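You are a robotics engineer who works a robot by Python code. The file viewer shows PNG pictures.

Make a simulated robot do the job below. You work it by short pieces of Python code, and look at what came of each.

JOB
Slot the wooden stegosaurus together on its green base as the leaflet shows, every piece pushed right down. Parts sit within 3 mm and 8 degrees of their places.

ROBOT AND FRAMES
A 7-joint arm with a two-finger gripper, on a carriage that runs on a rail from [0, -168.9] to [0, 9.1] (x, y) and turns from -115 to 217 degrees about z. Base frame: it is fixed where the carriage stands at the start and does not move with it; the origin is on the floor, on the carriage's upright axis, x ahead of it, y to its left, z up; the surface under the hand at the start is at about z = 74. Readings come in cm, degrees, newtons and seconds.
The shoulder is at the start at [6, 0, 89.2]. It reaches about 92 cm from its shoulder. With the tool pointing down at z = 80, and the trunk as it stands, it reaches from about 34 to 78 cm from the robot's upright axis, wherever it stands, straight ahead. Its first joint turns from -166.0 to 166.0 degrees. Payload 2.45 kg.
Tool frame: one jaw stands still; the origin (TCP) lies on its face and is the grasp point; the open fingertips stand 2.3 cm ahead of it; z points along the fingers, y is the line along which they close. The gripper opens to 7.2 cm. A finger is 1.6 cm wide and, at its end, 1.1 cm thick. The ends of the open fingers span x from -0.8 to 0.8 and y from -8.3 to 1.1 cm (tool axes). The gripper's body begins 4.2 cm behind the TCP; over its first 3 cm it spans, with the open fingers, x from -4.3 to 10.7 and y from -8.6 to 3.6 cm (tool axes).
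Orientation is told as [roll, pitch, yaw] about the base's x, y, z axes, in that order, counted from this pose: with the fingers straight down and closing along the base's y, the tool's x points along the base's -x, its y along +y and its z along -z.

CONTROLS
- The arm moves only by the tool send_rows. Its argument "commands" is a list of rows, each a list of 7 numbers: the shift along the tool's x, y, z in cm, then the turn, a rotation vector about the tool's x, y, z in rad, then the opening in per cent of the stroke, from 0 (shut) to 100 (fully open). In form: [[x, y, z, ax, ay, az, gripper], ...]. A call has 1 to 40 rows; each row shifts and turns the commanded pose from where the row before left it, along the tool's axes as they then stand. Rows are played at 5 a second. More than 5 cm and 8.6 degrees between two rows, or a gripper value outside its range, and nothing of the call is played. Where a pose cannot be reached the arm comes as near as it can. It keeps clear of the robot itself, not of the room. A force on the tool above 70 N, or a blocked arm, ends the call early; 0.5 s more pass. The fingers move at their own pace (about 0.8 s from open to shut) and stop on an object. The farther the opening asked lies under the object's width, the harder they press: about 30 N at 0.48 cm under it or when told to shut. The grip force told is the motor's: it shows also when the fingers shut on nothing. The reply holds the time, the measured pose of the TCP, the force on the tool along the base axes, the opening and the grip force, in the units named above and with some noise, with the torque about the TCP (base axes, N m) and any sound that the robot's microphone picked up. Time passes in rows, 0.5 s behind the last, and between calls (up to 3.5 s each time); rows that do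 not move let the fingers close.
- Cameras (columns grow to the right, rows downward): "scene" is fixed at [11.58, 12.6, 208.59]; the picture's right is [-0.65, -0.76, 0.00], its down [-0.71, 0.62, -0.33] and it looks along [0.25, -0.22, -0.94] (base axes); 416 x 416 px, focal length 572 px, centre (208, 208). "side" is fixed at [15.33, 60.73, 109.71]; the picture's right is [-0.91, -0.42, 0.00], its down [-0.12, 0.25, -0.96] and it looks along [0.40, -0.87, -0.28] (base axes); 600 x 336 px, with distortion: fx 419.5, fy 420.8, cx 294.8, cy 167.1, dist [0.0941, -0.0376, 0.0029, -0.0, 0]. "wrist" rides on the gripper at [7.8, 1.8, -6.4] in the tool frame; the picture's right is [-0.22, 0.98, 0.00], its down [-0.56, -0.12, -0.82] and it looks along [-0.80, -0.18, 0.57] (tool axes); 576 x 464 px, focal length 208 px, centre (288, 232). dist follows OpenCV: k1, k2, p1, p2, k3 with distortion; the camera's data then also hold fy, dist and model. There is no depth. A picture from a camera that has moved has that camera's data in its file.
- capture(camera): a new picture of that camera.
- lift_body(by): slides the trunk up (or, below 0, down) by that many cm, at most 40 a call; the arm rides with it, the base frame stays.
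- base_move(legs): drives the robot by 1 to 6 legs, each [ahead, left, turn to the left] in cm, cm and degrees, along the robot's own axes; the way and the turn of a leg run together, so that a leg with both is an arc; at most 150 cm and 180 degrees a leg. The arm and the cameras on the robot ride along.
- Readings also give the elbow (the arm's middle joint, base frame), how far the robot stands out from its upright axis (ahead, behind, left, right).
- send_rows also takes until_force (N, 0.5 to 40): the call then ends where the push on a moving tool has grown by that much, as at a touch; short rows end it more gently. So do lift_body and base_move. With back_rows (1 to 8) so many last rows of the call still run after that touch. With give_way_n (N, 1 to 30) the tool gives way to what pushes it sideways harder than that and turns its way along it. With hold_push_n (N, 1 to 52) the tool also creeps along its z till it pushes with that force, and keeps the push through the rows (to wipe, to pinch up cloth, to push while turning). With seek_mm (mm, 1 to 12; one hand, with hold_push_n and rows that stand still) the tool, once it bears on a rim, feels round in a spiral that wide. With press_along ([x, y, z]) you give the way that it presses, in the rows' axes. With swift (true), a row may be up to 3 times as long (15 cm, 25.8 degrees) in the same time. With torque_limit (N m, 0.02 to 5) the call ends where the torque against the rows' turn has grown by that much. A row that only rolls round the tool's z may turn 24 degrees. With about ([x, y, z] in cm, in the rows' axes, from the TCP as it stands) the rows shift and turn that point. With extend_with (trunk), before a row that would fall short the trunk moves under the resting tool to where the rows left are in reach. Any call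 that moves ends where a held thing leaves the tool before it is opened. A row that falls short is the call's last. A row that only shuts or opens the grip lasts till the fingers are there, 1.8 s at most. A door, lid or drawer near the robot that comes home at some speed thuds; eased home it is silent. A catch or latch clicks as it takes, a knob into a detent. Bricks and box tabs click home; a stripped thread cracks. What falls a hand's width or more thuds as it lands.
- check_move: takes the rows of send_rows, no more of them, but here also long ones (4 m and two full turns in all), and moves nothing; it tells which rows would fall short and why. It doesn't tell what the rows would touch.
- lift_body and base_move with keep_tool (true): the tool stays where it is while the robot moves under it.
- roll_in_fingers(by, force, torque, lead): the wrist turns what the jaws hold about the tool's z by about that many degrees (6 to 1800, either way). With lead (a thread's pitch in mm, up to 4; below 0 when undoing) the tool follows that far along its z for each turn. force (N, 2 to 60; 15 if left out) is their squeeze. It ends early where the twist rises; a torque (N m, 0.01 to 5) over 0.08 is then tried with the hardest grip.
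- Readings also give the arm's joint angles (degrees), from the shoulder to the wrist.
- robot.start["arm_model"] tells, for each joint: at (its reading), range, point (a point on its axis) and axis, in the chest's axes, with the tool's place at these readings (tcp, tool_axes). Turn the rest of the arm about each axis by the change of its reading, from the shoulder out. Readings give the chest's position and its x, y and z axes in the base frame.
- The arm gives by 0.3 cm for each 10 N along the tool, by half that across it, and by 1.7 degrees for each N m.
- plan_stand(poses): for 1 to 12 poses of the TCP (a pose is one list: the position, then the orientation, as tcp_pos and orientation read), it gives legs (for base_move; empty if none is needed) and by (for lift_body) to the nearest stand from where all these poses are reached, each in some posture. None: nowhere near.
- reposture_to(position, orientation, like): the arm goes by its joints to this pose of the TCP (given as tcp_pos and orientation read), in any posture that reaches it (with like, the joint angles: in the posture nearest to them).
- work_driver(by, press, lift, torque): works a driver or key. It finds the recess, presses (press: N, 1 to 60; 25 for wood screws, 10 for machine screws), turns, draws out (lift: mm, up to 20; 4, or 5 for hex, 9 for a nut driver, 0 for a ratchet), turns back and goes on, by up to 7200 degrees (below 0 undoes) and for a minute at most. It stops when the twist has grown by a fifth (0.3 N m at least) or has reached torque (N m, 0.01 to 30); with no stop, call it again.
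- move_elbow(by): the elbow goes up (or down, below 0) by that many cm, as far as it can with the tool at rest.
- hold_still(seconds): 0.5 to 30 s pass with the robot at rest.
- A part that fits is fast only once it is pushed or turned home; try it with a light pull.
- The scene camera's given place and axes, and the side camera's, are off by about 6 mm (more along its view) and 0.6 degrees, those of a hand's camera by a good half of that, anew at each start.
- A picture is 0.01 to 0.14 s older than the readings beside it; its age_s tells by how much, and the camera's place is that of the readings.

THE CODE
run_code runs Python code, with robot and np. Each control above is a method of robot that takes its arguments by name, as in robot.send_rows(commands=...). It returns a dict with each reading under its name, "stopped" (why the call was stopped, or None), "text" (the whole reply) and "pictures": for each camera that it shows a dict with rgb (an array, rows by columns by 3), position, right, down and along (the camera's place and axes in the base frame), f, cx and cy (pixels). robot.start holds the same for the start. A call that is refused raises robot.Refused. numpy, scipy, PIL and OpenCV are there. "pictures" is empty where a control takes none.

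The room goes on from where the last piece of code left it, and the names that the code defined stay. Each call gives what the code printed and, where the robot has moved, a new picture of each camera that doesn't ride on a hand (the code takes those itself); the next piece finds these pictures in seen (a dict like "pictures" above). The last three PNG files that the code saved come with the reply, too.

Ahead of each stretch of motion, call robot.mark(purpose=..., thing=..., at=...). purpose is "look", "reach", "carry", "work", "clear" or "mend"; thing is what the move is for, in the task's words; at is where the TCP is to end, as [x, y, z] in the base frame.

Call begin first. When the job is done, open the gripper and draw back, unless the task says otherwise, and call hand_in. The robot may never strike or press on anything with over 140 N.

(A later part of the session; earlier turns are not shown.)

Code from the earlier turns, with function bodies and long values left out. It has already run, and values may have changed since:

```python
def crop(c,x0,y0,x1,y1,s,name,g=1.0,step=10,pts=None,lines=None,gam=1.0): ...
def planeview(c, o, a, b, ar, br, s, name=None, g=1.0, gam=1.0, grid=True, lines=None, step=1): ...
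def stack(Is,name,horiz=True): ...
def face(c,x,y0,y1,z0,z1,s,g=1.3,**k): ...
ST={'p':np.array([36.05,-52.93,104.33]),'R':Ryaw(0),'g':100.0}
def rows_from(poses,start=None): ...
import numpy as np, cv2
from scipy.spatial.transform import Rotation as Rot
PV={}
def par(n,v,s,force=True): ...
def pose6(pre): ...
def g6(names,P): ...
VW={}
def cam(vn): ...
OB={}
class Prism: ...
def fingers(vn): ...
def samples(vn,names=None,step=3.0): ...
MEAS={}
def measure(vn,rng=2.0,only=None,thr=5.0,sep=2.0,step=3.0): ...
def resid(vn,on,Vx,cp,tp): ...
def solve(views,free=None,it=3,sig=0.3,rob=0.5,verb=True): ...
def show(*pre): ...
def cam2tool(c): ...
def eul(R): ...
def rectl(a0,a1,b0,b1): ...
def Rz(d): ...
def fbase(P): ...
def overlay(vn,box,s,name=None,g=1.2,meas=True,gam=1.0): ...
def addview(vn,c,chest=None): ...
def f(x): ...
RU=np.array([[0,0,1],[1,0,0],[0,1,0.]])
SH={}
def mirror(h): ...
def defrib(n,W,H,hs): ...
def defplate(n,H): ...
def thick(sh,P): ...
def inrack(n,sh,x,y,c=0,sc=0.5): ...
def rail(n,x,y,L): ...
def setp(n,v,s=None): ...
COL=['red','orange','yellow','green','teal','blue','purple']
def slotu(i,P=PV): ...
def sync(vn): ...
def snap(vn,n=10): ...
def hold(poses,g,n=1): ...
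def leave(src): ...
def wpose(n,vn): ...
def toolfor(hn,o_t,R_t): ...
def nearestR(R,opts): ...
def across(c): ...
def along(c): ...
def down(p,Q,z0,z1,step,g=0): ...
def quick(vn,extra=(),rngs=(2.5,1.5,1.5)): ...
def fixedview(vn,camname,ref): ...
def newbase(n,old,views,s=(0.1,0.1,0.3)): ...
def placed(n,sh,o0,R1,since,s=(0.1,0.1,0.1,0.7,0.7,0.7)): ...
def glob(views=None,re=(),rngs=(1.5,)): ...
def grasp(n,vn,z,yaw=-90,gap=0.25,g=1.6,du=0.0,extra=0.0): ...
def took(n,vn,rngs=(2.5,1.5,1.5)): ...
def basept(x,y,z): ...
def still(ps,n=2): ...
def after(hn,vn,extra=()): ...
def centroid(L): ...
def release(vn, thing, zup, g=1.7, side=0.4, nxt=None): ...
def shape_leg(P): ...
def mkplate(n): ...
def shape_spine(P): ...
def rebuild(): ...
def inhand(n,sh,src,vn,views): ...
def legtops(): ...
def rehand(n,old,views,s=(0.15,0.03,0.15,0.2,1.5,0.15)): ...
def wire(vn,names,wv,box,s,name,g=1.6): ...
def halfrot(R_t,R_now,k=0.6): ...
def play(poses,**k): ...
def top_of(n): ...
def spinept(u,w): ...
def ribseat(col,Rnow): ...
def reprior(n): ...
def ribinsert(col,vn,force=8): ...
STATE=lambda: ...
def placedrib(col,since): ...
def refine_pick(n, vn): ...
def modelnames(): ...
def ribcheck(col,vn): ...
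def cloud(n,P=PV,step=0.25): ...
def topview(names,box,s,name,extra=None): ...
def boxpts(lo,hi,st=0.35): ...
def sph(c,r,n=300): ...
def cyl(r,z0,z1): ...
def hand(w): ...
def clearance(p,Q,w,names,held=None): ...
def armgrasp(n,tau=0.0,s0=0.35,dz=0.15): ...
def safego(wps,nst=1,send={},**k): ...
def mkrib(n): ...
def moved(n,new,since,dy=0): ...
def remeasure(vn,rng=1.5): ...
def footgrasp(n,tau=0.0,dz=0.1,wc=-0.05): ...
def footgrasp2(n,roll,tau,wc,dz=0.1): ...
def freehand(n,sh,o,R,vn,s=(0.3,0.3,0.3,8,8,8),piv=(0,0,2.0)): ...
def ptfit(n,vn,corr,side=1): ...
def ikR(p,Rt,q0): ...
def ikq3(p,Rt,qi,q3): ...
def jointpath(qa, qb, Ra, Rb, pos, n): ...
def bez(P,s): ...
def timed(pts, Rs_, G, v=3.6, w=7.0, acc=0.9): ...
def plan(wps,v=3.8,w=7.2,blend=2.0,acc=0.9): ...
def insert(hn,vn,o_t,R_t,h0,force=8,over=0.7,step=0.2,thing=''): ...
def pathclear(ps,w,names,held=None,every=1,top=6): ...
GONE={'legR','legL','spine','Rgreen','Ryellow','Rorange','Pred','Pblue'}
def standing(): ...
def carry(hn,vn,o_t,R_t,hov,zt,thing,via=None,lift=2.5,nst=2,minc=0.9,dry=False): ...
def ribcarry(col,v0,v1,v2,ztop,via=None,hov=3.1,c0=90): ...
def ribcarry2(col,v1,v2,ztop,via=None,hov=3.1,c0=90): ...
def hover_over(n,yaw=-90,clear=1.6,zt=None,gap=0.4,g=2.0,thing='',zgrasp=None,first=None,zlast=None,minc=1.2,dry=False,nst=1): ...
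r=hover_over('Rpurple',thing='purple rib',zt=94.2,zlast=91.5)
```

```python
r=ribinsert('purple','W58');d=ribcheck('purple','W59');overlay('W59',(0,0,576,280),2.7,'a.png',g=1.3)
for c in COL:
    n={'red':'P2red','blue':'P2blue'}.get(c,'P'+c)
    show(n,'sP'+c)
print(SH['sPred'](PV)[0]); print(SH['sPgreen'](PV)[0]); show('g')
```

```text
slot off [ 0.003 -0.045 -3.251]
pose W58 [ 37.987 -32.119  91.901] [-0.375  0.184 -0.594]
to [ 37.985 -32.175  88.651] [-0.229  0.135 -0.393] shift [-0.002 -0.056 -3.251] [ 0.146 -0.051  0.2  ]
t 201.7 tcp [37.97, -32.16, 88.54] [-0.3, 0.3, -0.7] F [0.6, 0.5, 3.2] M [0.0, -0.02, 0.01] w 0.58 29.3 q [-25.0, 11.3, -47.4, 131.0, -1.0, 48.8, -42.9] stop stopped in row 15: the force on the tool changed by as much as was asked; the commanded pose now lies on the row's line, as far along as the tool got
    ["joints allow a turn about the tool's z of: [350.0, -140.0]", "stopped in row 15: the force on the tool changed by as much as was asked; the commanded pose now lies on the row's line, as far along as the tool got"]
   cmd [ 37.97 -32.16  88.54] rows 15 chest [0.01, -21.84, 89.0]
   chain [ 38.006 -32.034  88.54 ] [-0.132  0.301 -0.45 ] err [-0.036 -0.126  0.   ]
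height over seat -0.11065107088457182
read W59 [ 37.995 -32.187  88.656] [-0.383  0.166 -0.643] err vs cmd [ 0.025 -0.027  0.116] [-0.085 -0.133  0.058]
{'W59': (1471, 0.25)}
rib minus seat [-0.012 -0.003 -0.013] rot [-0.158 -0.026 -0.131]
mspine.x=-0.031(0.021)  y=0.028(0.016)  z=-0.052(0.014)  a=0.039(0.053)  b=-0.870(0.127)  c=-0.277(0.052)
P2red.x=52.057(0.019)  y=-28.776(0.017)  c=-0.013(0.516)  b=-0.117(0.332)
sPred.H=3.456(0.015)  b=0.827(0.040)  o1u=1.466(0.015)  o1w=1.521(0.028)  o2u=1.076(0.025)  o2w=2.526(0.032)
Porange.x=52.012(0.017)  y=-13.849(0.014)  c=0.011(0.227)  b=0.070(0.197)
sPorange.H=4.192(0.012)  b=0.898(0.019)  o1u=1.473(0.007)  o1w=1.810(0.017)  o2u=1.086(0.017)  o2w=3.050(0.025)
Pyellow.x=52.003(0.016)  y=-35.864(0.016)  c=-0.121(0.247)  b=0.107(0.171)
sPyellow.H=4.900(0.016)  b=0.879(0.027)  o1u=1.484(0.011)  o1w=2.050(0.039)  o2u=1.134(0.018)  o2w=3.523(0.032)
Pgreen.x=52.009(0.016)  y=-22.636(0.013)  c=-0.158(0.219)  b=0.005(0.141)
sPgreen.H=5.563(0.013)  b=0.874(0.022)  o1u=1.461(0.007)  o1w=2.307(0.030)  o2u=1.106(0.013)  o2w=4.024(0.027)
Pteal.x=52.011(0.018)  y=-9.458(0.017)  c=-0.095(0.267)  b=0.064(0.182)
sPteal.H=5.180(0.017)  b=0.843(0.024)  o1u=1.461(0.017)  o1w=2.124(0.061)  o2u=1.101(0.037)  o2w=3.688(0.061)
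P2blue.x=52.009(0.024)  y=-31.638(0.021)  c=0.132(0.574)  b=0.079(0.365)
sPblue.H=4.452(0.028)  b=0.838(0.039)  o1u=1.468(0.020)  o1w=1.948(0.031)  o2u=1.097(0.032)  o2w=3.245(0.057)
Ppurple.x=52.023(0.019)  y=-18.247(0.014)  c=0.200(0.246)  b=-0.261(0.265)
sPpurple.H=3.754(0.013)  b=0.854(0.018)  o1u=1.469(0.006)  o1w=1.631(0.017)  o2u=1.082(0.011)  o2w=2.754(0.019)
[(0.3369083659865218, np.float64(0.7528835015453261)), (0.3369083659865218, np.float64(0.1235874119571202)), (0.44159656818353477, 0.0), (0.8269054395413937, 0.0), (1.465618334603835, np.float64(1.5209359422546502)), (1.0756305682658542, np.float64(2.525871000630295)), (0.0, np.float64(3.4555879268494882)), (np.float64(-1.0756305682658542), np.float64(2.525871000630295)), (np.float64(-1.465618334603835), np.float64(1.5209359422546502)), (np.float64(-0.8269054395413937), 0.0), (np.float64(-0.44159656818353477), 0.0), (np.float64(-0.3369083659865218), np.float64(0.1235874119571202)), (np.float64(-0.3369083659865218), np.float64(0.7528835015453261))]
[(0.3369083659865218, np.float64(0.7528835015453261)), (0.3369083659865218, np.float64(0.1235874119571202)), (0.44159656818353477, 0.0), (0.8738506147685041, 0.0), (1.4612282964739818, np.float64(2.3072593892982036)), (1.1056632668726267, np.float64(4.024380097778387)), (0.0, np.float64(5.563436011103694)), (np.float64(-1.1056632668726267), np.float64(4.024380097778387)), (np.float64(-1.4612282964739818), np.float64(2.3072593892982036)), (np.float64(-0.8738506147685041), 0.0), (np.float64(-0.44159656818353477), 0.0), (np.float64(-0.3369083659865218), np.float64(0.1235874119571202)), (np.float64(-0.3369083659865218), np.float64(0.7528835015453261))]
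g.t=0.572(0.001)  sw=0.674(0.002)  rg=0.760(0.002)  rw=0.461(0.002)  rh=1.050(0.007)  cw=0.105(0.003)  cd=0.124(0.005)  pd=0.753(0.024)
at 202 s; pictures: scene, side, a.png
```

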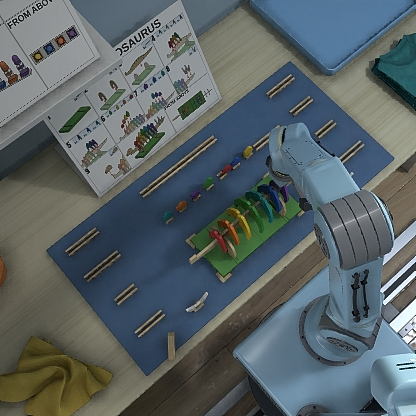

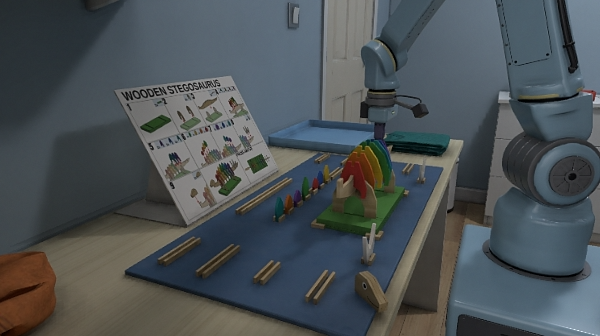

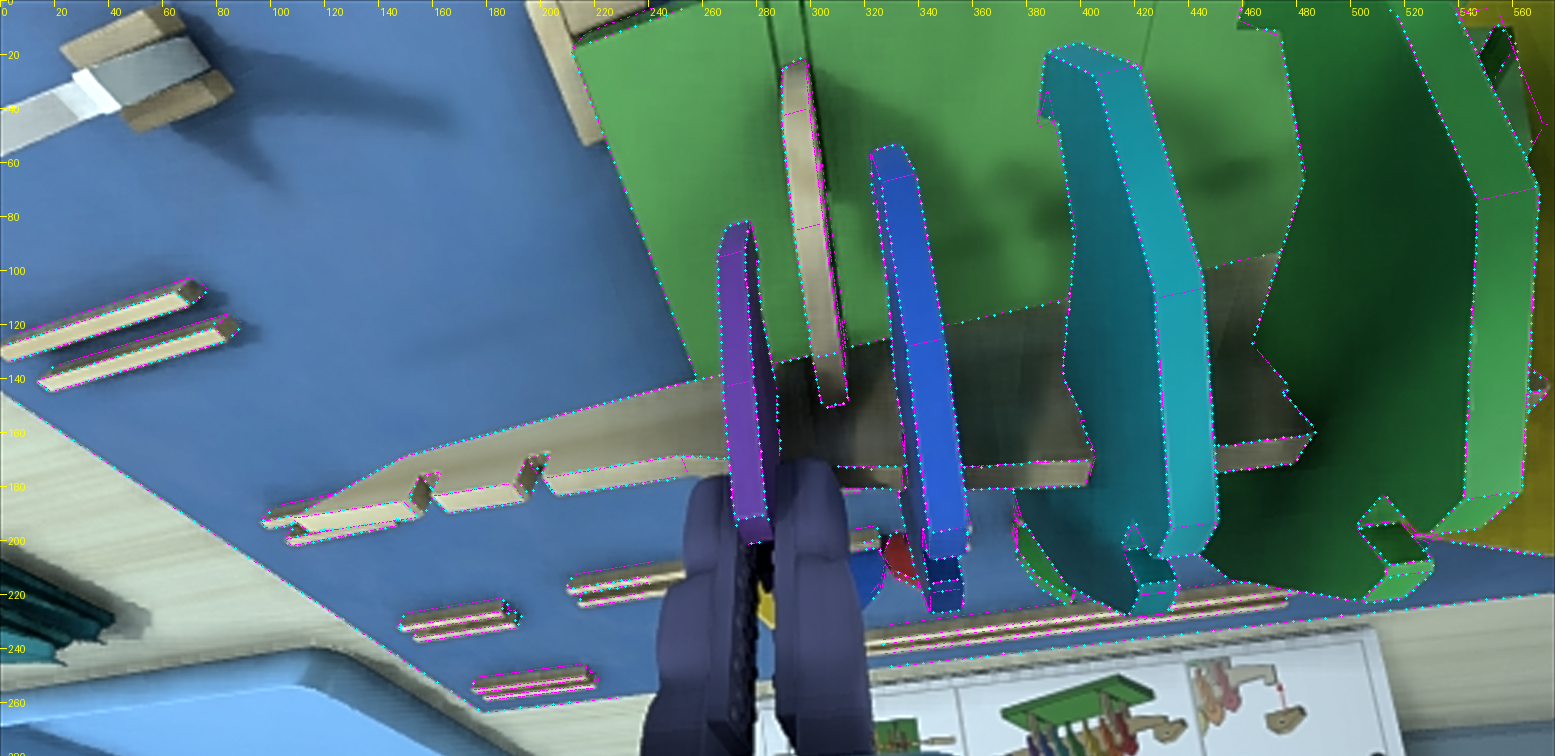

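```python
PN={c:{'red':'P2red','blue':'P2blue'}.get(c,'P'+c) for c in COL}
PDEP=dict(red=1.4,orange=1.95,yellow=2.2,green=2.3,teal=2.25,blue=2.1,purple=1.62)
def pz(col): return top_of(PN[col])+2.3-PDEP[col]
r=release('W59','purple rib',92.2,g=1.4,side=0.35)
ob=placedrib('purple',set())
r=hover_over('P2red',yaw=90,thing='red plate',zt=94.0,zlast=91,zgrasp=pz('red'))
if r:
    snap('W60'); refine_pick('P2red','W60')
    overlay('W60',(0,0,576,464),1.8,'a.png',g=1.3)
```

```text
pose W59 [ 37.996 -32.225  88.595] [-0.332  0.186 -0.693]
t 203.4 tcp [37.96, -31.8, 92.06] [-0.4, 0.2, -0.2] F [0.7, 0.4, 0.2] M [0.03, 0.02, 0.0] w 1.41 0.0 q [-28.2, 6.2, -48.2, 127.9, -9.3, 56.2, -38.5] stop None
    ["joints allow a turn about the tool's z of: [350.0, -130.0]"]
   cmd [ 38.    -31.875  92.2  ] rows 5 chest [0.02, -21.84, 89.01]
   chain [ 38.016 -31.697  92.146] [-0.132  0.301 -0.45 ] err [-0.056 -0.103 -0.086]
closest 22 [(('fix', 'P2red'), (1.65, 22)), (('fix', 'mRblue'), (1.74, 1)), (('mov', 'P2red'), (1.91, 22)), (('fix', 'P2blue'), (1.96, 21)), (('mov', 'P2blue'), (2.21, 22)), (('fix', 'mRpurple'), (2.4, 1))]
t 208.1 tcp [51.42, -28.72, 81.89] [0.1, -0.3, 90.1] F [0.4, 0.3, -0.7] M [-0.03, 0.02, -0.02] w 2.02 0.2 q [-7.4, 29.7, -20.8, 113.1, 4.0, 46.6, -125.7] stop None
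    ["joints allow a turn about the tool's z of: [360.0, -100.0]"]
   cmd [ 51.371 -28.776  81.986] rows 22 chest [-0.05, -22.06, 89.17]
   chain [ 51.354 -28.506  81.917] [ 0.113 -0.201 90.242] err [ 0.066 -0.214 -0.027]
read W60 [ 51.38  -28.69   81.962] [ 0.058 -0.228 90.094] err vs cmd [ 0.008  0.086 -0.025] [0.228 0.058 0.094]
{'W60': (1243, 0.49)}
P2red.x=52.055(0.017)  y=-28.738(0.016)  c=0.776(0.432)  b=-0.024(0.277)
sPred.H=3.463(0.014)  b=0.824(0.040)  o1u=1.463(0.014)  o1w=1.520(0.028)  o2u=1.087(0.026)  o2w=2.527(0.033)
W60.x=-0.039(0.019)  y=-0.013(0.020)  z=-0.019(0.015)  a=-0.014(0.038)  b=-0.049(0.041)  c=-0.010(0.033)
at 208 s; pictures: scene, side, a.png
```

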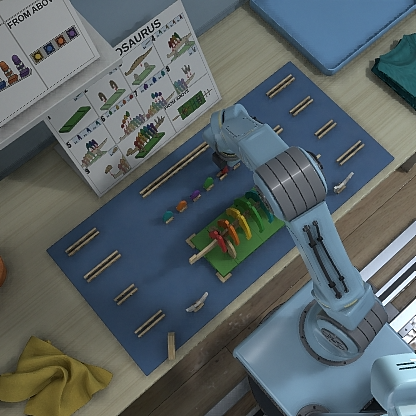

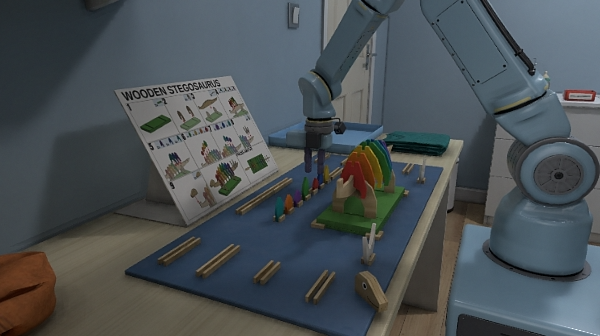

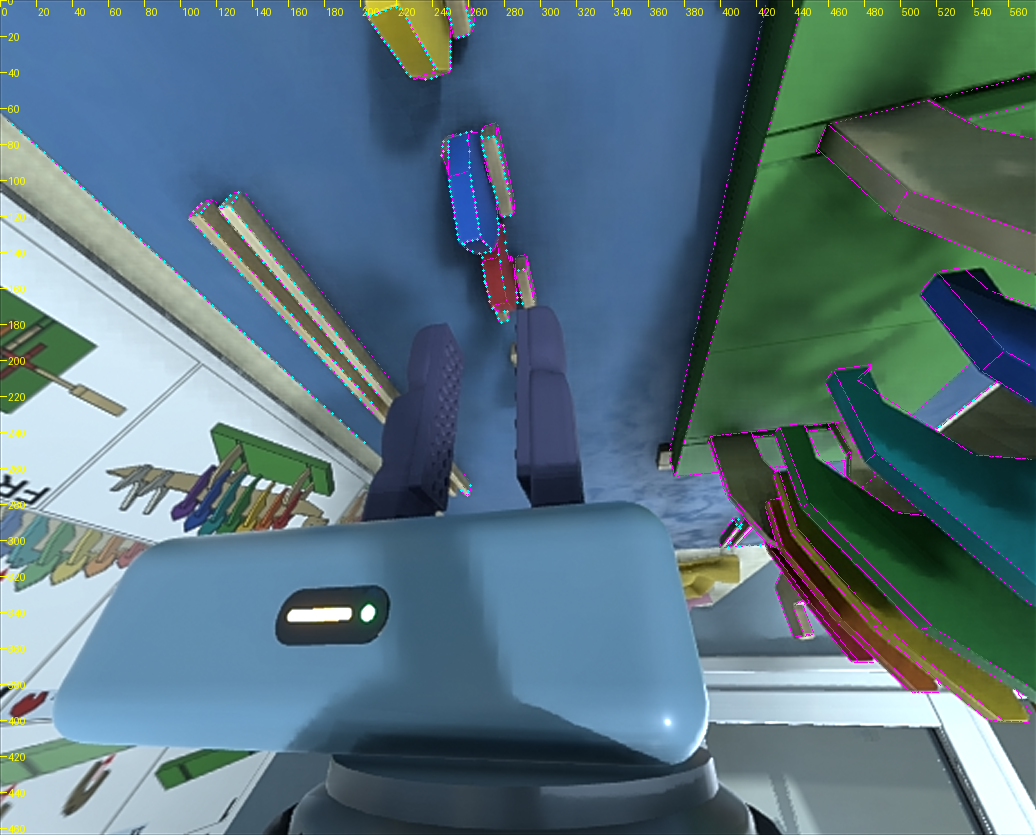

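```python
def plateseat(col,Rnow):
    o,R,_,_=OB['mR'+col].fn(PV);sh='sR'+col;fl=o+R[:,1]*(PV[sh+'.H']-PV[sh+'.d'])
    Rs=OB['mspine'].fn(PV)[1];cs=np.degrees(np.arctan2(-Rs[0,0],Rs[1,0]));n=R[:,2]*np.sign(R[1,2]);cr=np.degrees(np.arctan2(-n[0],n[1]))
    return fl-[0,0,PV['g.pd']],nearestR(Rnow,along((cs+cr)/2))
def carry(hn,vn,o_t,R_t,hov,zt,thing,via=None,lift=2.5,nst=2,minc=0.9,dry=False,drift=(0,0),names=None,endok=2,startok=3):
    sync(vn);p,Q=toolfor(hn,o_t+[0,0,hov],R_t);p0=ST['p'].copy()
    d=(p-p0)*[1,1,0];d/=np.linalg.norm(d)
    wp=[(p0+[*drift,lift],None,0,1)]+(via or [(np.array([*(p0+d*1.5)[:2],zt]),None,0,min(6,zt-p0[2]-lift))])+[(np.array([p[0],p[1],zt]),Q,0,min(3,(zt-p[2])*0.45)),(p,Q,0)]
    ps=still(plan(wp),nst);c=robot.check_move(commands=rows_from(ps))['text']
    if c!='every row is in reach': print('CHECK',c);return None
    out=pathclear(ps,0.6,names or modelnames()+standing(),hn)
    bad=[o for o in out if o[1][0]<minc and o[1][1]>startok and o[1][1]<len(ps)-nst-endok]
    if bad: print('TOO CLOSE',bad);return None
    if dry: return ps
    robot.mark(purpose='carry',thing=thing,at=list(map(float,p-[0,0,hov])))
    return play(ps)
def platecarry(col,v0,v1,v2,**k):
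    n=PN[col];hn='h'+n
    r=grasp(n,v0,pz(col),yaw=90)
    took(n,v1);GONE.add(n)
    return platecarry2(col,v1,v2,**k)
def platecarry2(col,v1,v2,hov=2.6,up=4.0,via=None,drift=(0,0),dry=False):
    n=PN[col];hn='h'+n
    o,R=wpose(hn,v1);o_t,R_t=plateseat(col,R)
    zt=o_t[2]+hov+up+OB[hn].fn(PV)[0][2]
    if callable(via): via=via(zt,o_t)
    r=carry(hn,v1,o_t,R_t,hov,zt,'%s plate to the notch of the %s rib'%(col,col),via=via,drift=drift,dry=dry)
    if r is None or dry: return r
    platelook(col,v2)
def platelook(col,v2,rngs=(4,3,2,1.5)):
    hn='h'+PN[col]
    snap(v2);OB[hn].views.add(v2);reprior('mspine')
    quick(v2,(hn,)+modelnames(),rngs)
    show(hn,'mspine','mR'+col,v2);o,R=wpose(hn,v2);o_t,R_t=plateseat(col,R);print('plate',o,'seat',o_t,'diff',o-o_t,np.degrees(Rot.from_matrix(R@R_t.T).as_rotvec()))
    overlay(v2,(130,0,450,260),4.0,'a.png',g=1.3)
def plateinsert(col,vn,force=7):
    hn='h'+PN[col];o,R=wpose(hn,vn);o_t,R_t=plateseat(col,R);hs=PV['g.pd'];piv=o_t+[0,0,hs]
    R_h=halfrot(R_t,R);o_t=piv-R_h[:,1]*hs
    return insert(hn,vn,o_t,R_h,2.0,force=force,over=0.7,step=0.2,thing='press the %s plate down onto the %s rib'%(col,col))
def placedplate(col,since=()):
    n='mP'+col;sh='sP'+col;rs='sR'+col
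    for k,ss in zip('xyzabc',(0.04,0.04,0.05,2.0,2.0,2.0)): par(n+'.'+k,0,ss)
    names=pose6(n)
    def f(P):
        o,R,_,_=OB['mR'+col].fn(P);piv=o+R[:,1]*(P[rs+'.H']-P[rs+'.d']);t,A=g6(names,P)
        Q=A@R@RU.T@Rz(-90)@RU;return piv+t-Q[:,1]*P['g.pd'],Q,SH[sh](P),P['g.t']
    ob=Prism(n,f);ob.sh=sh;ob.gone={v for v in VW if v not in since};return ob
platecarry('red','W60','W61','W62',drift=(0,0.5))
```

```text
pose W60 [ 51.341 -28.703  81.943] [ 0.009 -0.214 90.084]
t 209.8 tcp [51.59, -28.58, 79.04] [-0.3, 0.3, 90.0] F [1.0, 0.4, 0.6] M [0.05, -0.05, -0.02] w 0.59 29.5 q [-6.3, 32.8, -19.2, 113.9, 6.8, 41.6, -125.3] stop None
    ["joints allow a turn about the tool's z of: [360.0, -100.0]"]
   cmd [ 51.756 -28.738  78.997] rows 4 chest [-0.06, -22.06, 89.17]
   chain [ 51.763 -28.54   78.971] [ 0.104  0.013 90.158] err [-0.173 -0.04   0.069]
read W61 [ 51.625 -28.613  79.108] [-0.271  0.169 90.103] err vs cmd [-0.131  0.124  0.111] [-0.169 -0.271  0.104]
{'W61': (1229, 0.46)}
{'W61': (1233, 0.49)}
in hand [ 0.04  -0.253  4.45 ] moved [-0.08   0.022 -0.025] [ 0.103 -0.207 -0.396]
hP2red.x=-0.068(0.043)  y=0.024(0.014)  z=-0.026(0.048)  a=-0.153(0.188)  b=-0.054(0.293)  c=-0.284(0.149)
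pose W61 [ 51.692 -28.666  79.057] [-0.387  0.122 90.096]
closest 19 [(('held', 'P2blue'), (0.07, 1)), (('fix', 'P2blue'), (0.87, 1)), (('mov', 'P2blue'), (0.87, 1)), (('held', 'mRred'), (0.97, 19)), (('held', 'mRorange'), (1.89, 17)), (('held', 'mspine'), (2.93, 17))]
t 213.7 tcp [37.86, -13.33, 93.36] [0.4, 0.3, 89.7] F [-0.4, -0.3, -0.3] M [0.04, 0.0, -0.02] w 0.59 29.6 q [-29.3, 3.0, -14.4, 127.1, -15.0, 59.0, -91.0] stop None
    ['mean force: [-0.2, -0.03, -0.17]', "joints allow a turn about the tool's z of: [260.0, -80.0]"]
   cmd [ 37.75  -13.265  93.307] rows 19 chest [-0.06, -22.06, 89.16]
   chain [ 37.927 -13.181  93.369] [ 0.337  0.12  89.504] err [-0.067 -0.149 -0.009]
read W62 [ 37.883 -13.289  93.415] [ 0.385  0.258 89.627] err vs cmd [ 0.133 -0.024  0.108] [-0.03   0.54   0.184]
{'W62': (889, 0.22)}
hP2red.x=-0.091(0.033)  y=0.026(0.012)  z=-0.037(0.042)  a=-0.117(0.177)  b=-0.099(0.266)  c=-0.269(0.148)
mspine.x=-0.100(0.024)  y=0.025(0.026)  z=-0.016(0.034)  a=0.235(0.173)  b=0.018(0.178)  c=-0.215(0.115)
mRred.x=0.042(0.012)  y=0.048(0.027)  z=0.013(0.036)  a=0.644(0.249)  b=-0.304(0.263)  c=-0.733(0.421)
W62.x=-0.005(0.014)  y=-0.027(0.015)  z=-0.026(0.013)  a=0.031(0.037)  b=-0.030(0.032)  c=-0.027(0.030)
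plate [ 38.104 -13.349  88.949] seat [ 38.025 -13.322  86.338] diff [ 0.079 -0.027  2.61 ] [0.048 0.473 0.447]
at 214 s; pictures: scene, side, a.png
```

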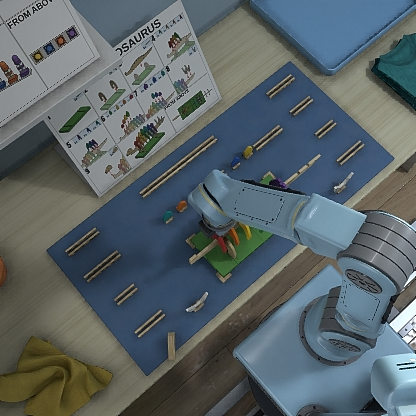

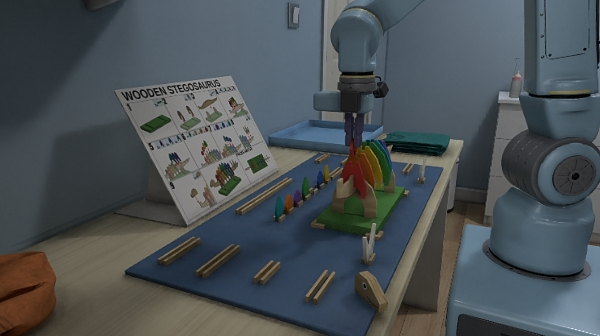

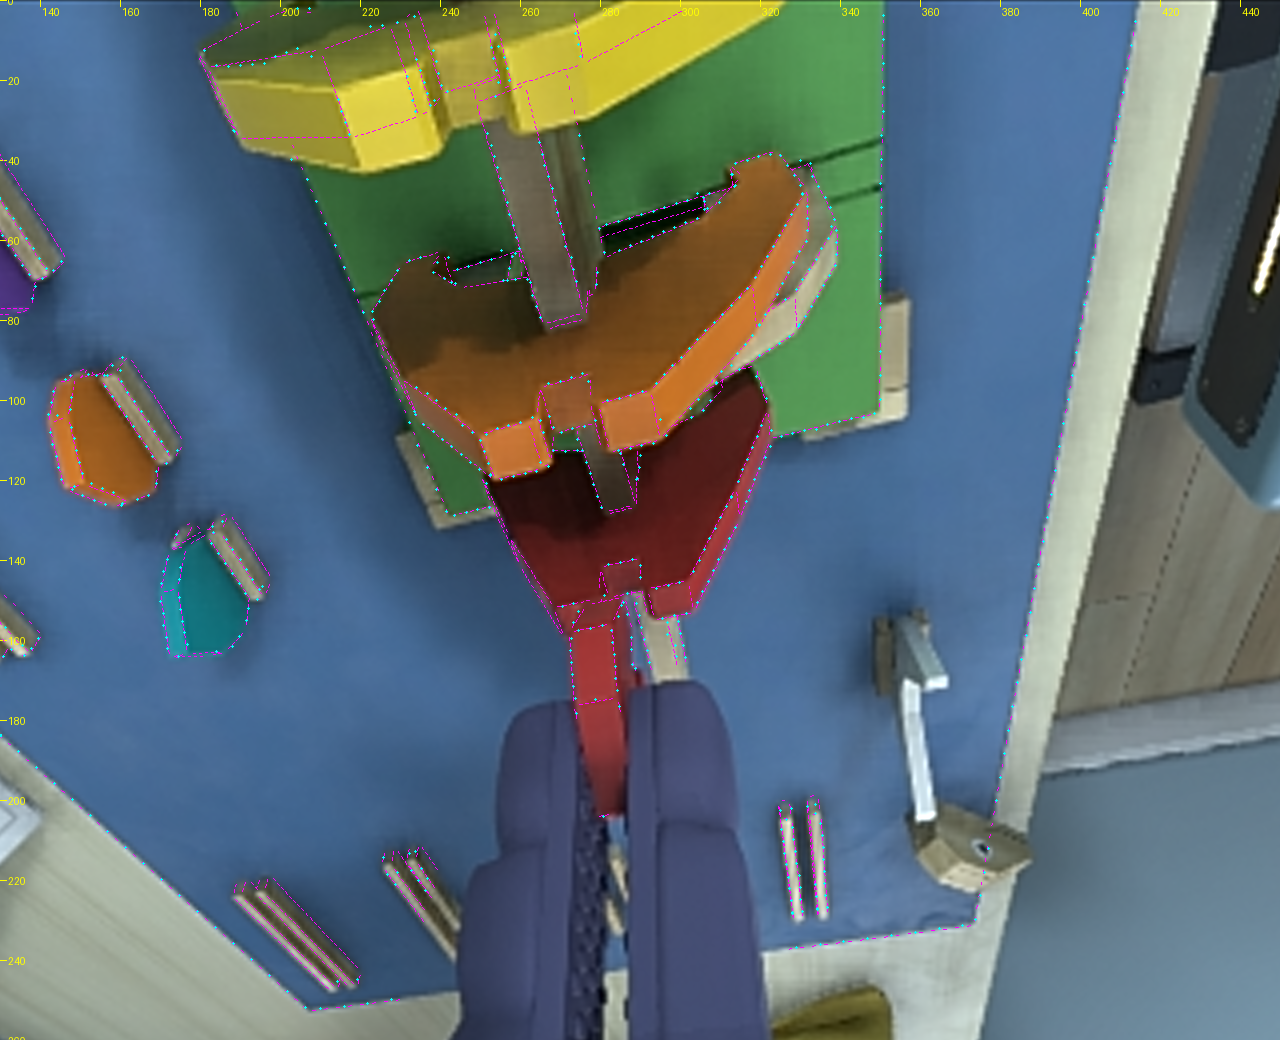

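```python
for n in modelnames(): show(n)
for vn in ('W60','W61'):
    print(vn,{k:len(v['q']) for k,v in MEAS[vn].items()})
overlay('W61',(0,0,576,464),2.2,'b.png',g=1.6)
overlay('W62',(100,0,400,130),4.5,'a.png',g=1.3)
```

```text
mspine.x=-0.100(0.024)  y=0.025(0.026)  z=-0.016(0.034)  a=0.235(0.173)  b=0.018(0.178)  c=-0.215(0.115)
mlegL.x=-0.105(0.019)  y=0.042(0.040)  z=0.031(0.082)  a=-0.256(0.351)  b=-0.419(0.269)  c=0.119(0.424)
mlegR.x=-0.030(0.014)  y=0.049(0.017)  z=-0.029(0.031)  a=0.085(0.118)  b=-0.369(0.086)  c=-0.098(0.085)
base18.x=38.018(0.024)  y=-22.852(0.015)  c=0.038(0.139)
mRgreen.x=-0.034(0.013)  y=0.021(0.011)  z=0.049(0.012)  a=0.464(0.114)  b=0.752(0.163)  c=0.114(0.101)
mRyellow.x=-0.009(0.017)  y=-0.115(0.024)  z=0.000(0.035)  a=1.699(0.293)  b=-0.325(0.267)  c=-0.437(0.369)
mRorange.x=-0.030(0.008)  y=0.057(0.021)  z=0.004(0.031)  a=0.028(0.192)  b=-0.045(0.206)  c=0.081(0.164)
mRred.x=0.042(0.012)  y=0.048(0.027)  z=0.013(0.036)  a=0.644(0.249)  b=-0.304(0.263)  c=-0.733(0.421)
mRteal.x=-0.018(0.013)  y=-0.006(0.010)  z=-0.043(0.016)  a=0.354(0.104)  b=0.659(0.191)  c=0.010(0.089)
mRblue.x=-0.040(0.019)  y=0.010(0.008)  z=0.022(0.024)  a=0.066(0.092)  b=0.650(0.249)  c=-0.509(0.098)
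mRpurple.x=0.000(0.000)  y=0.000(0.000)  z=0.000(0.000)  a=0.000(0.000)  b=0.000(0.000)  c=0.000(0.000)
W60 {'mat': 56, 'rRblue': 7, 'rPred': 13, 'rPblue': 30, 'Pyellow': 47, 'rPyellow': 12, 'rspine': 115, 'P2red': 24, 'P2blue': 54}
W61 {'mat': 56, 'rRblue': 6, 'rPblue': 31, 'Pyellow': 76, 'rPyellow': 21, 'rspine': 138, 'mlegR': 55, 'mlegL': 91, 'base18': 137, 'mspine': 37, 'mRgreen': 118, 'mRyellow': 136, 'P2blue': 54, 'mRorange': 121, 'mRred': 60, 'mRteal': 83, 'hP2red': 13}
at 214 s; pictures: b.png, a.png
```

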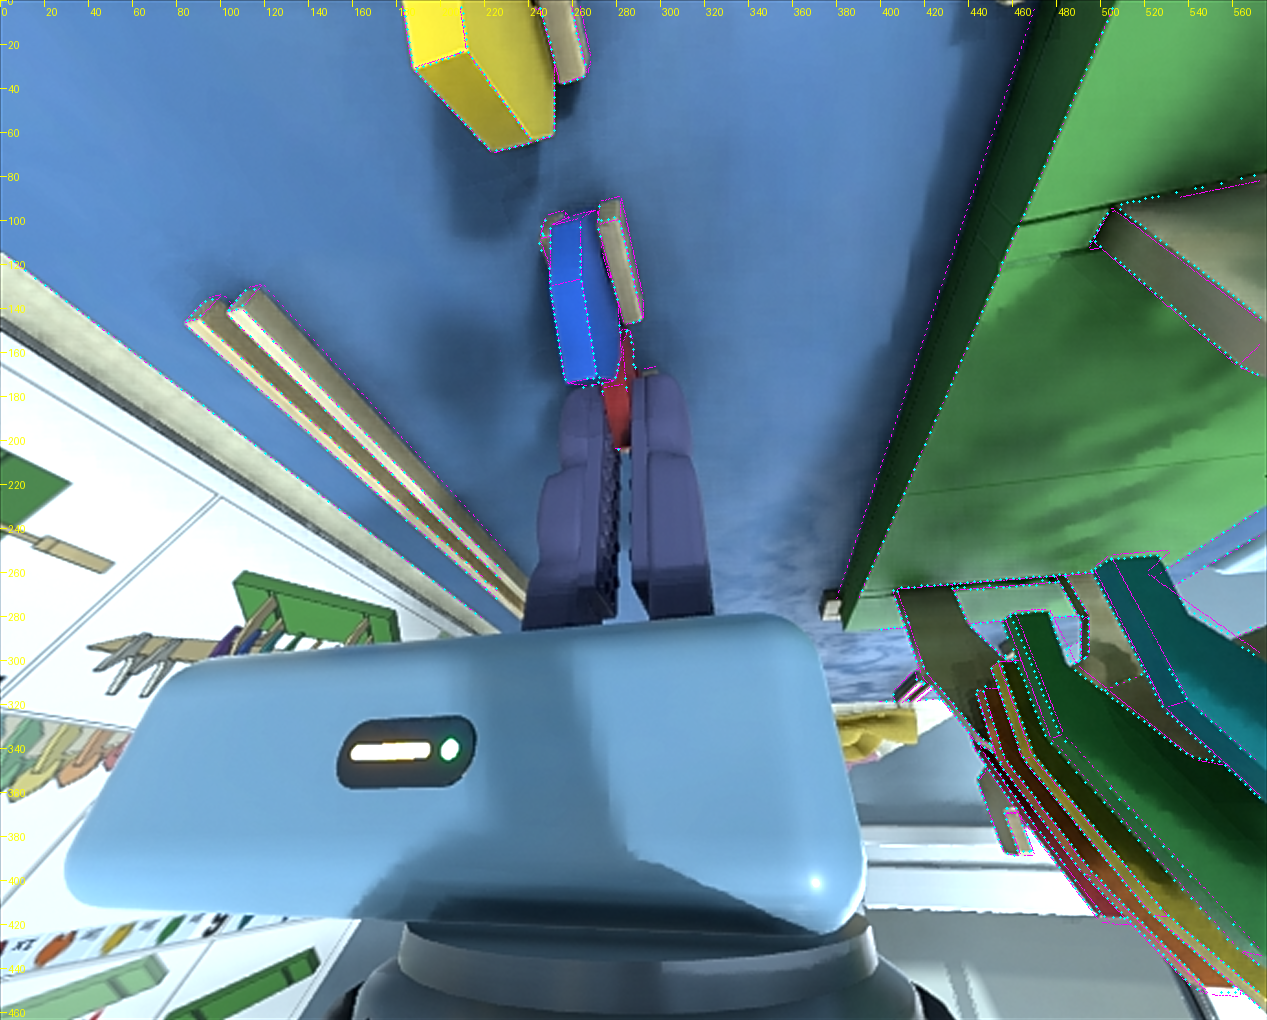

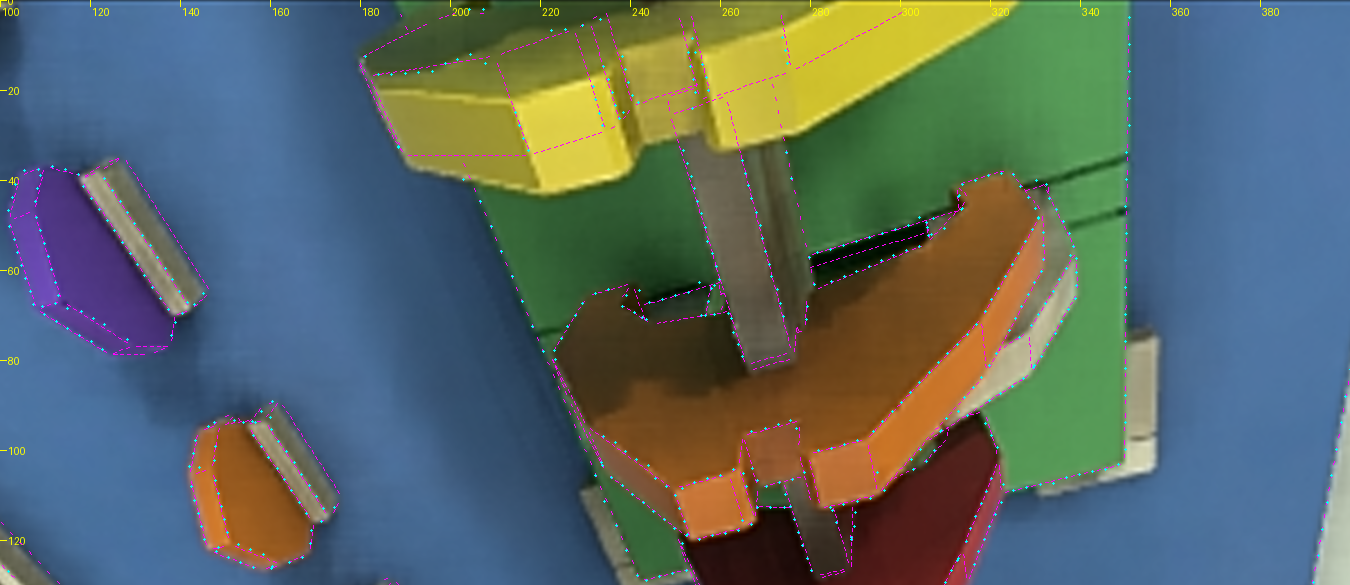

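```python
for k,v in zip('xyzabc',(0,0.02,0,-0.5,0.3,-2.5)): PV['mRyellow.'+k]=v
quick('W62',('hP2red',)+modelnames(),(4,3,2,1.5))
show('hP2red','mspine','mRred','mRyellow','W62');o,R=wpose('hP2red','W62');o_t,R_t=plateseat('red',R);print('plate',o,'seat',o_t,'diff',o-o_t)
overlay('W62',(160,0,360,220),5,'a.png',g=1.5)
```

```text
{'W62': (971, 0.23)}
hP2red.x=-0.091(0.033)  y=0.025(0.012)  z=-0.038(0.042)  a=-0.115(0.176)  b=-0.097(0.266)  c=-0.267(0.148)
mspine.x=-0.096(0.025)  y=0.071(0.028)  z=0.014(0.032)  a=0.076(0.176)  b=-0.083(0.184)  c=-0.229(0.112)
mRred.x=0.042(0.012)  y=0.005(0.028)  z=-0.010(0.036)  a=0.817(0.246)  b=-0.185(0.267)  c=-0.670(0.416)
mRyellow.x=-0.026(0.013)  y=-0.003(0.025)  z=0.061(0.031)  a=0.149(0.212)  b=-0.045(0.218)  c=-2.842(0.137)
W62.x=-0.004(0.014)  y=-0.031(0.015)  z=-0.028(0.012)  a=0.042(0.037)  b=-0.033(0.032)  c=-0.024(0.030)
plate [ 38.105 -13.353  88.947] seat [ 38.027 -13.312  86.319] diff [ 0.078 -0.04   2.628]
at 214 s; pictures: a.png
```

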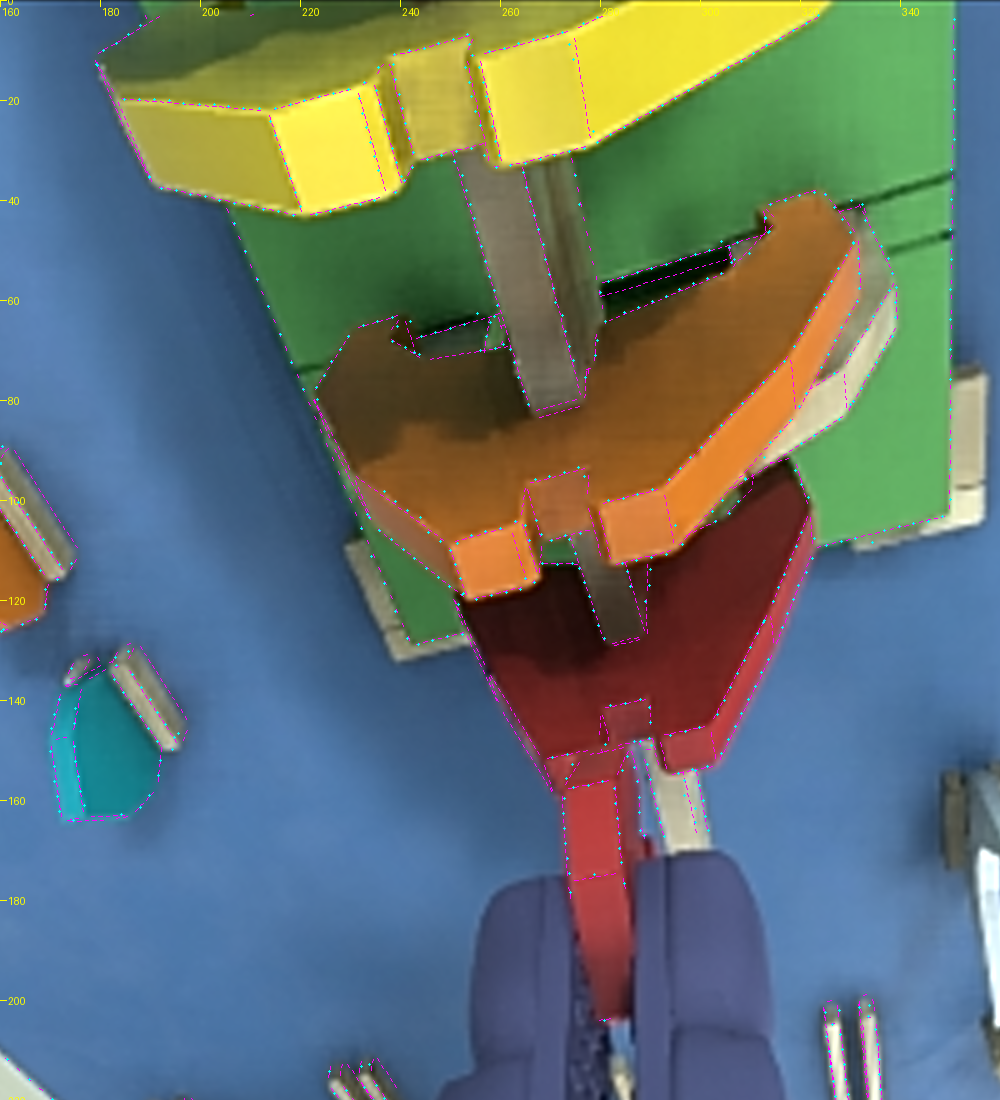

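```python
r=plateinsert('red','W62');platelook('red','W63',(3,2,1.5))
```

```text
pose W62 [ 37.879 -13.319  93.387] [ 0.353  0.216 89.604]
to [ 37.777 -13.275  90.758] [ 0.072  0.247 89.344] shift [-0.102  0.044 -2.629] [-0.034 -0.281 -0.259]
t 217.5 tcp [37.78, -13.23, 90.35] [-0.1, 0.2, 89.2] F [-0.1, -0.7, 0.4] M [-0.03, -0.01, -0.03] w 0.59 28.9 q [-28.9, 5.6, -14.2, 130.4, -12.0, 51.6, -89.2] stop stopped in row 16: the force on the tool changed by as much as was asked; the commanded pose now lies on the row's line, as far along as the tool got
    ["joints allow a turn about the tool's z of: [360.0, -80.0]", "stopped in row 16: the force on the tool changed by as much as was asked; the commanded pose now lies on the row's line, as far along as the tool got"]
   cmd [ 37.78 -13.23  90.35] rows 16 chest [-0.06, -22.06, 89.15]
   chain [ 37.826 -13.131  90.35 ] [ 0.057  0.152 89.244] err [-0.046 -0.099  0.   ]
height over seat -0.4078504345335574
read W63 [ 37.804 -13.241  90.435] [-0.046  0.226 89.231] err vs cmd [ 0.024 -0.011  0.085] [-0.026  0.055  0.031]
{'W63': (1067, 0.26)}
hP2red.x=-0.074(0.033)  y=0.033(0.012)  z=-0.040(0.043)  a=-0.189(0.193)  b=0.032(0.291)  c=-0.282(0.149)
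mspine.x=-0.139(0.023)  y=0.016(0.021)  z=0.010(0.028)  a=-0.098(0.166)  b=-0.072(0.166)  c=-0.508(0.141)
mRred.x=0.020(0.015)  y=-0.013(0.033)  z=-0.032(0.031)  a=0.905(0.621)  b=-0.171(0.322)  c=-0.285(0.782)
W63.x=-0.037(0.012)  y=-0.017(0.013)  z=-0.013(0.011)  a=0.030(0.034)  b=-0.031(0.030)  c=-0.001(0.029)
plate [ 38.013 -13.317  85.987] seat [ 38.012 -13.373  86.263] diff [ 0.002  0.056 -0.276] [-0.055  0.114  0.163]
at 217 s; pictures: scene, side, a.png
```

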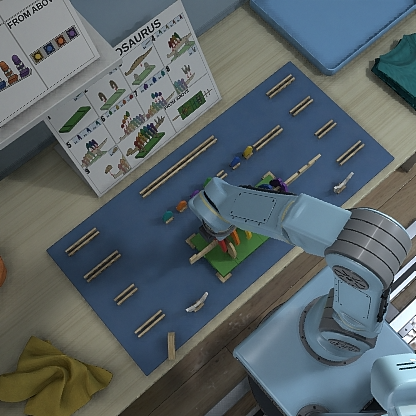

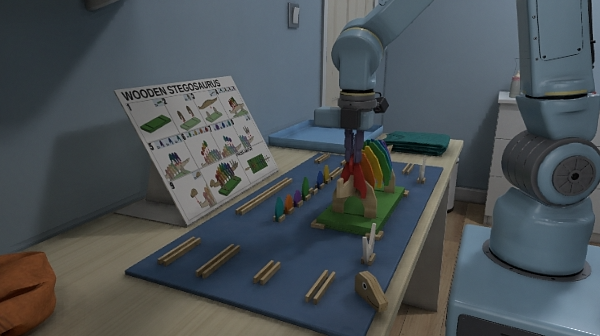

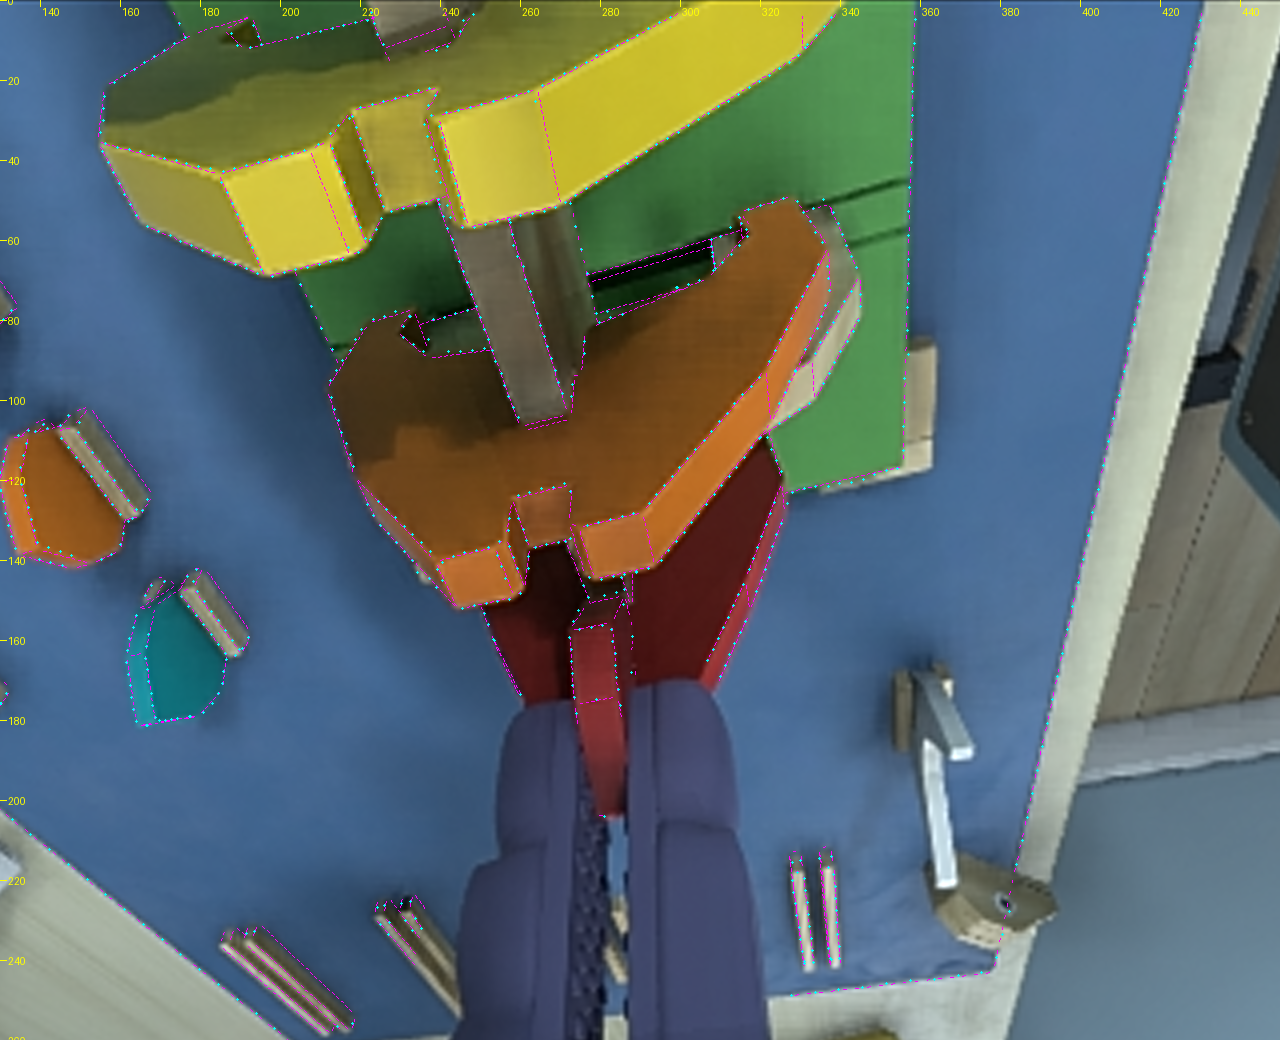

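```python
c=fixedview('D63','side','D1')
cD=cam('D63')
I1=planeview(cD,[0,-12.6,0],[-1,0,0],[0,0,1],(-41.5,-34.5),(84.5,92),90,None,g=2.2)
Is=[]
for vn in ('W34','W38','W39','W54','W58','W59'):
    try: Is.append(face(cam(vn),51.77,-26,-31,74,79,50,g=1.8))
    except Exception as e: print(vn,e)
stack([I1,stack([stack(Is[:3],None),stack(Is[3:],None)],None,False)],'a.png')
crop(cD,330,110,390,190,12,'b.png',g=2.2)
```

```text
at 217 s; pictures: a.png, b.png
```

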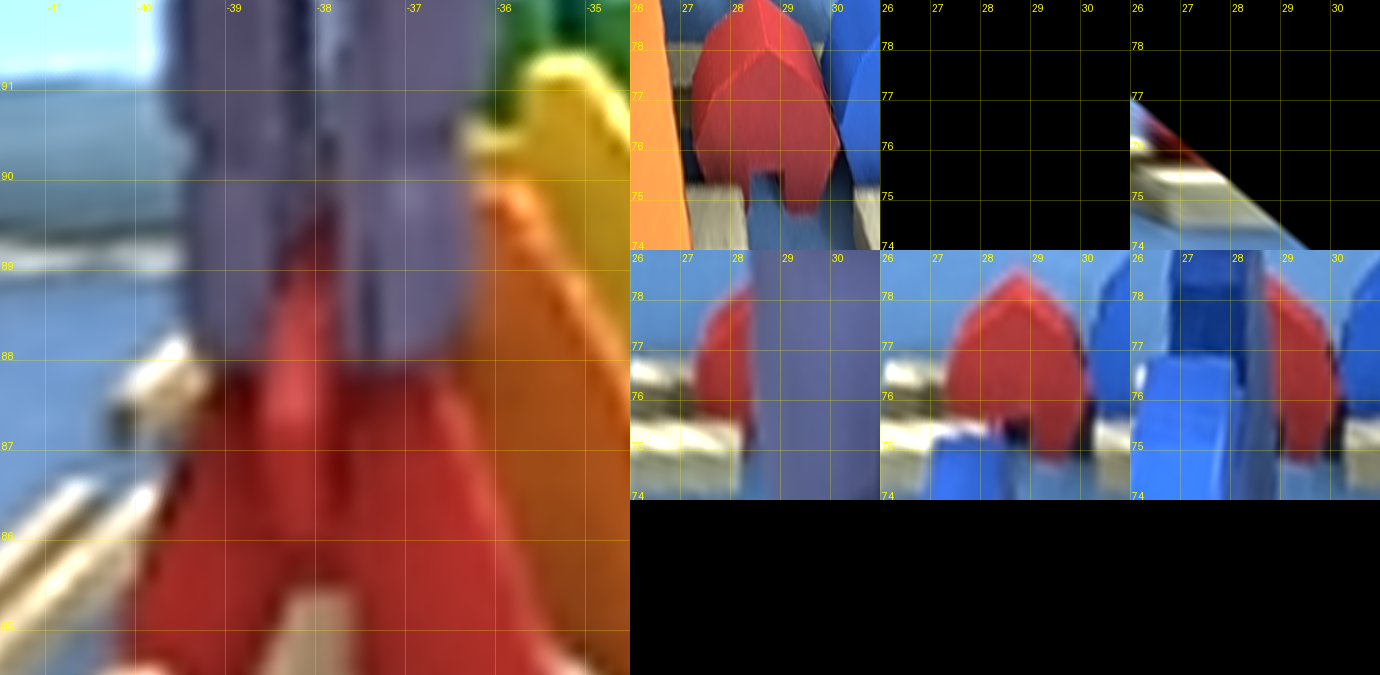

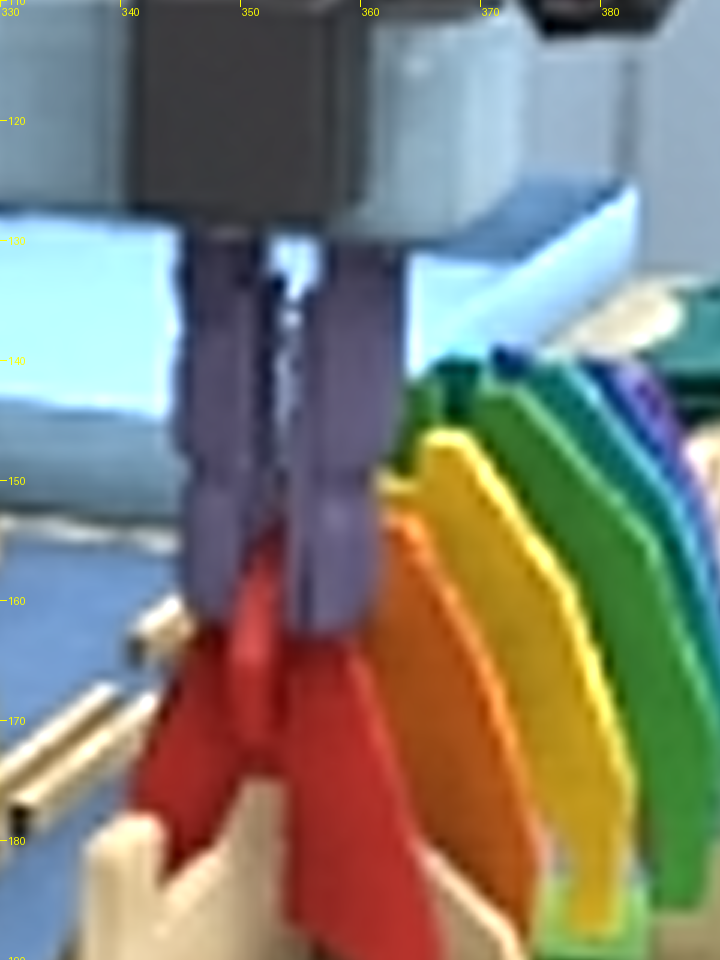

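```python
setp('g.pd',1.0,0.01)
PDEP.update(orange=1.8,blue=2.0,purple=1.4)
r=release('W63','red plate',93.4,g=1.3,side=0.35)
ob=placedplate('red')
r=hover_over('Porange',yaw=90,thing='orange plate',zt=94.0,zlast=90.5,zgrasp=pz('orange'))
if r:
    snap('W64'); refine_pick('Porange','W64')
    overlay('W64',(0,0,576,464),1.8,'a.png',g=1.3)
```

```text
pose W63 [ 37.766 -13.258  90.422] [-0.077  0.196 89.23 ]
t 219.2 tcp [37.43, -13.22, 93.2] [-0.1, 0.2, 89.1] F [-1.3, -0.8, -0.2] M [0.0, -0.01, -0.01] w 1.29 0.1 q [-29.1, 2.3, -13.8, 128.0, -15.1, 58.2, -89.8] stop None
    ["joints allow a turn about the tool's z of: [260.0, -80.0]"]
   cmd [ 37.416 -13.254  93.4  ] rows 5 chest [-0.06, -22.06, 89.15]
   chain [ 37.483 -13.128  93.328] [ 0.057  0.152 89.244] err [-0.053 -0.092 -0.128]
closest 12 [(('fix', 'Porange'), (1.65, 11)), (('fix', 'mPred'), (1.81, 1)), (('mov', 'Porange'), (1.9, 12)), (('mov', 'mPred'), (2.31, 1)), (('fix', 'mRorange'), (3.0, 3)), (('fix', 'mRred'), (3.13, 3))]
t 221.8 tcp [51.43, -13.71, 82.75] [0.1, 0.0, 89.9] F [0.9, -0.2, 0.2] M [-0.01, 0.0, 0.0] w 1.94 0.1 q [-20.5, 28.5, -13.4, 111.8, -2.6, 47.7, -101.3] stop None
    ["joints allow a turn about the tool's z of: [360.0, -120.0]"]
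   cmd [ 51.331 -13.846  82.729] rows 12 chest [-0.06, -22.05, 89.14]
   chain [ 51.374 -13.709  82.624] [ 0.133 -0.046 90.013] err [ 0.056 -0.001  0.126]
read W64 [ 51.488 -13.745  82.776] [ 0.158 -0.085 89.926] err vs cmd [0.157 0.1   0.047] [ 0.085  0.158 -0.074]
{'W64': (836, 0.32)}
Porange.x=52.005(0.015)  y=-13.842(0.012)  c=-0.008(0.197)  b=0.198(0.188)
sPorange.H=4.203(0.012)  b=0.895(0.017)  o1u=1.473(0.007)  o1w=1.818(0.016)  o2u=1.087(0.017)  o2w=3.063(0.024)
W64.x=0.022(0.018)  y=-0.025(0.019)  z=-0.041(0.013)  a=0.041(0.036)  b=-0.037(0.036)  c=-0.022(0.027)
at 222 s; pictures: scene, side, a.png
```

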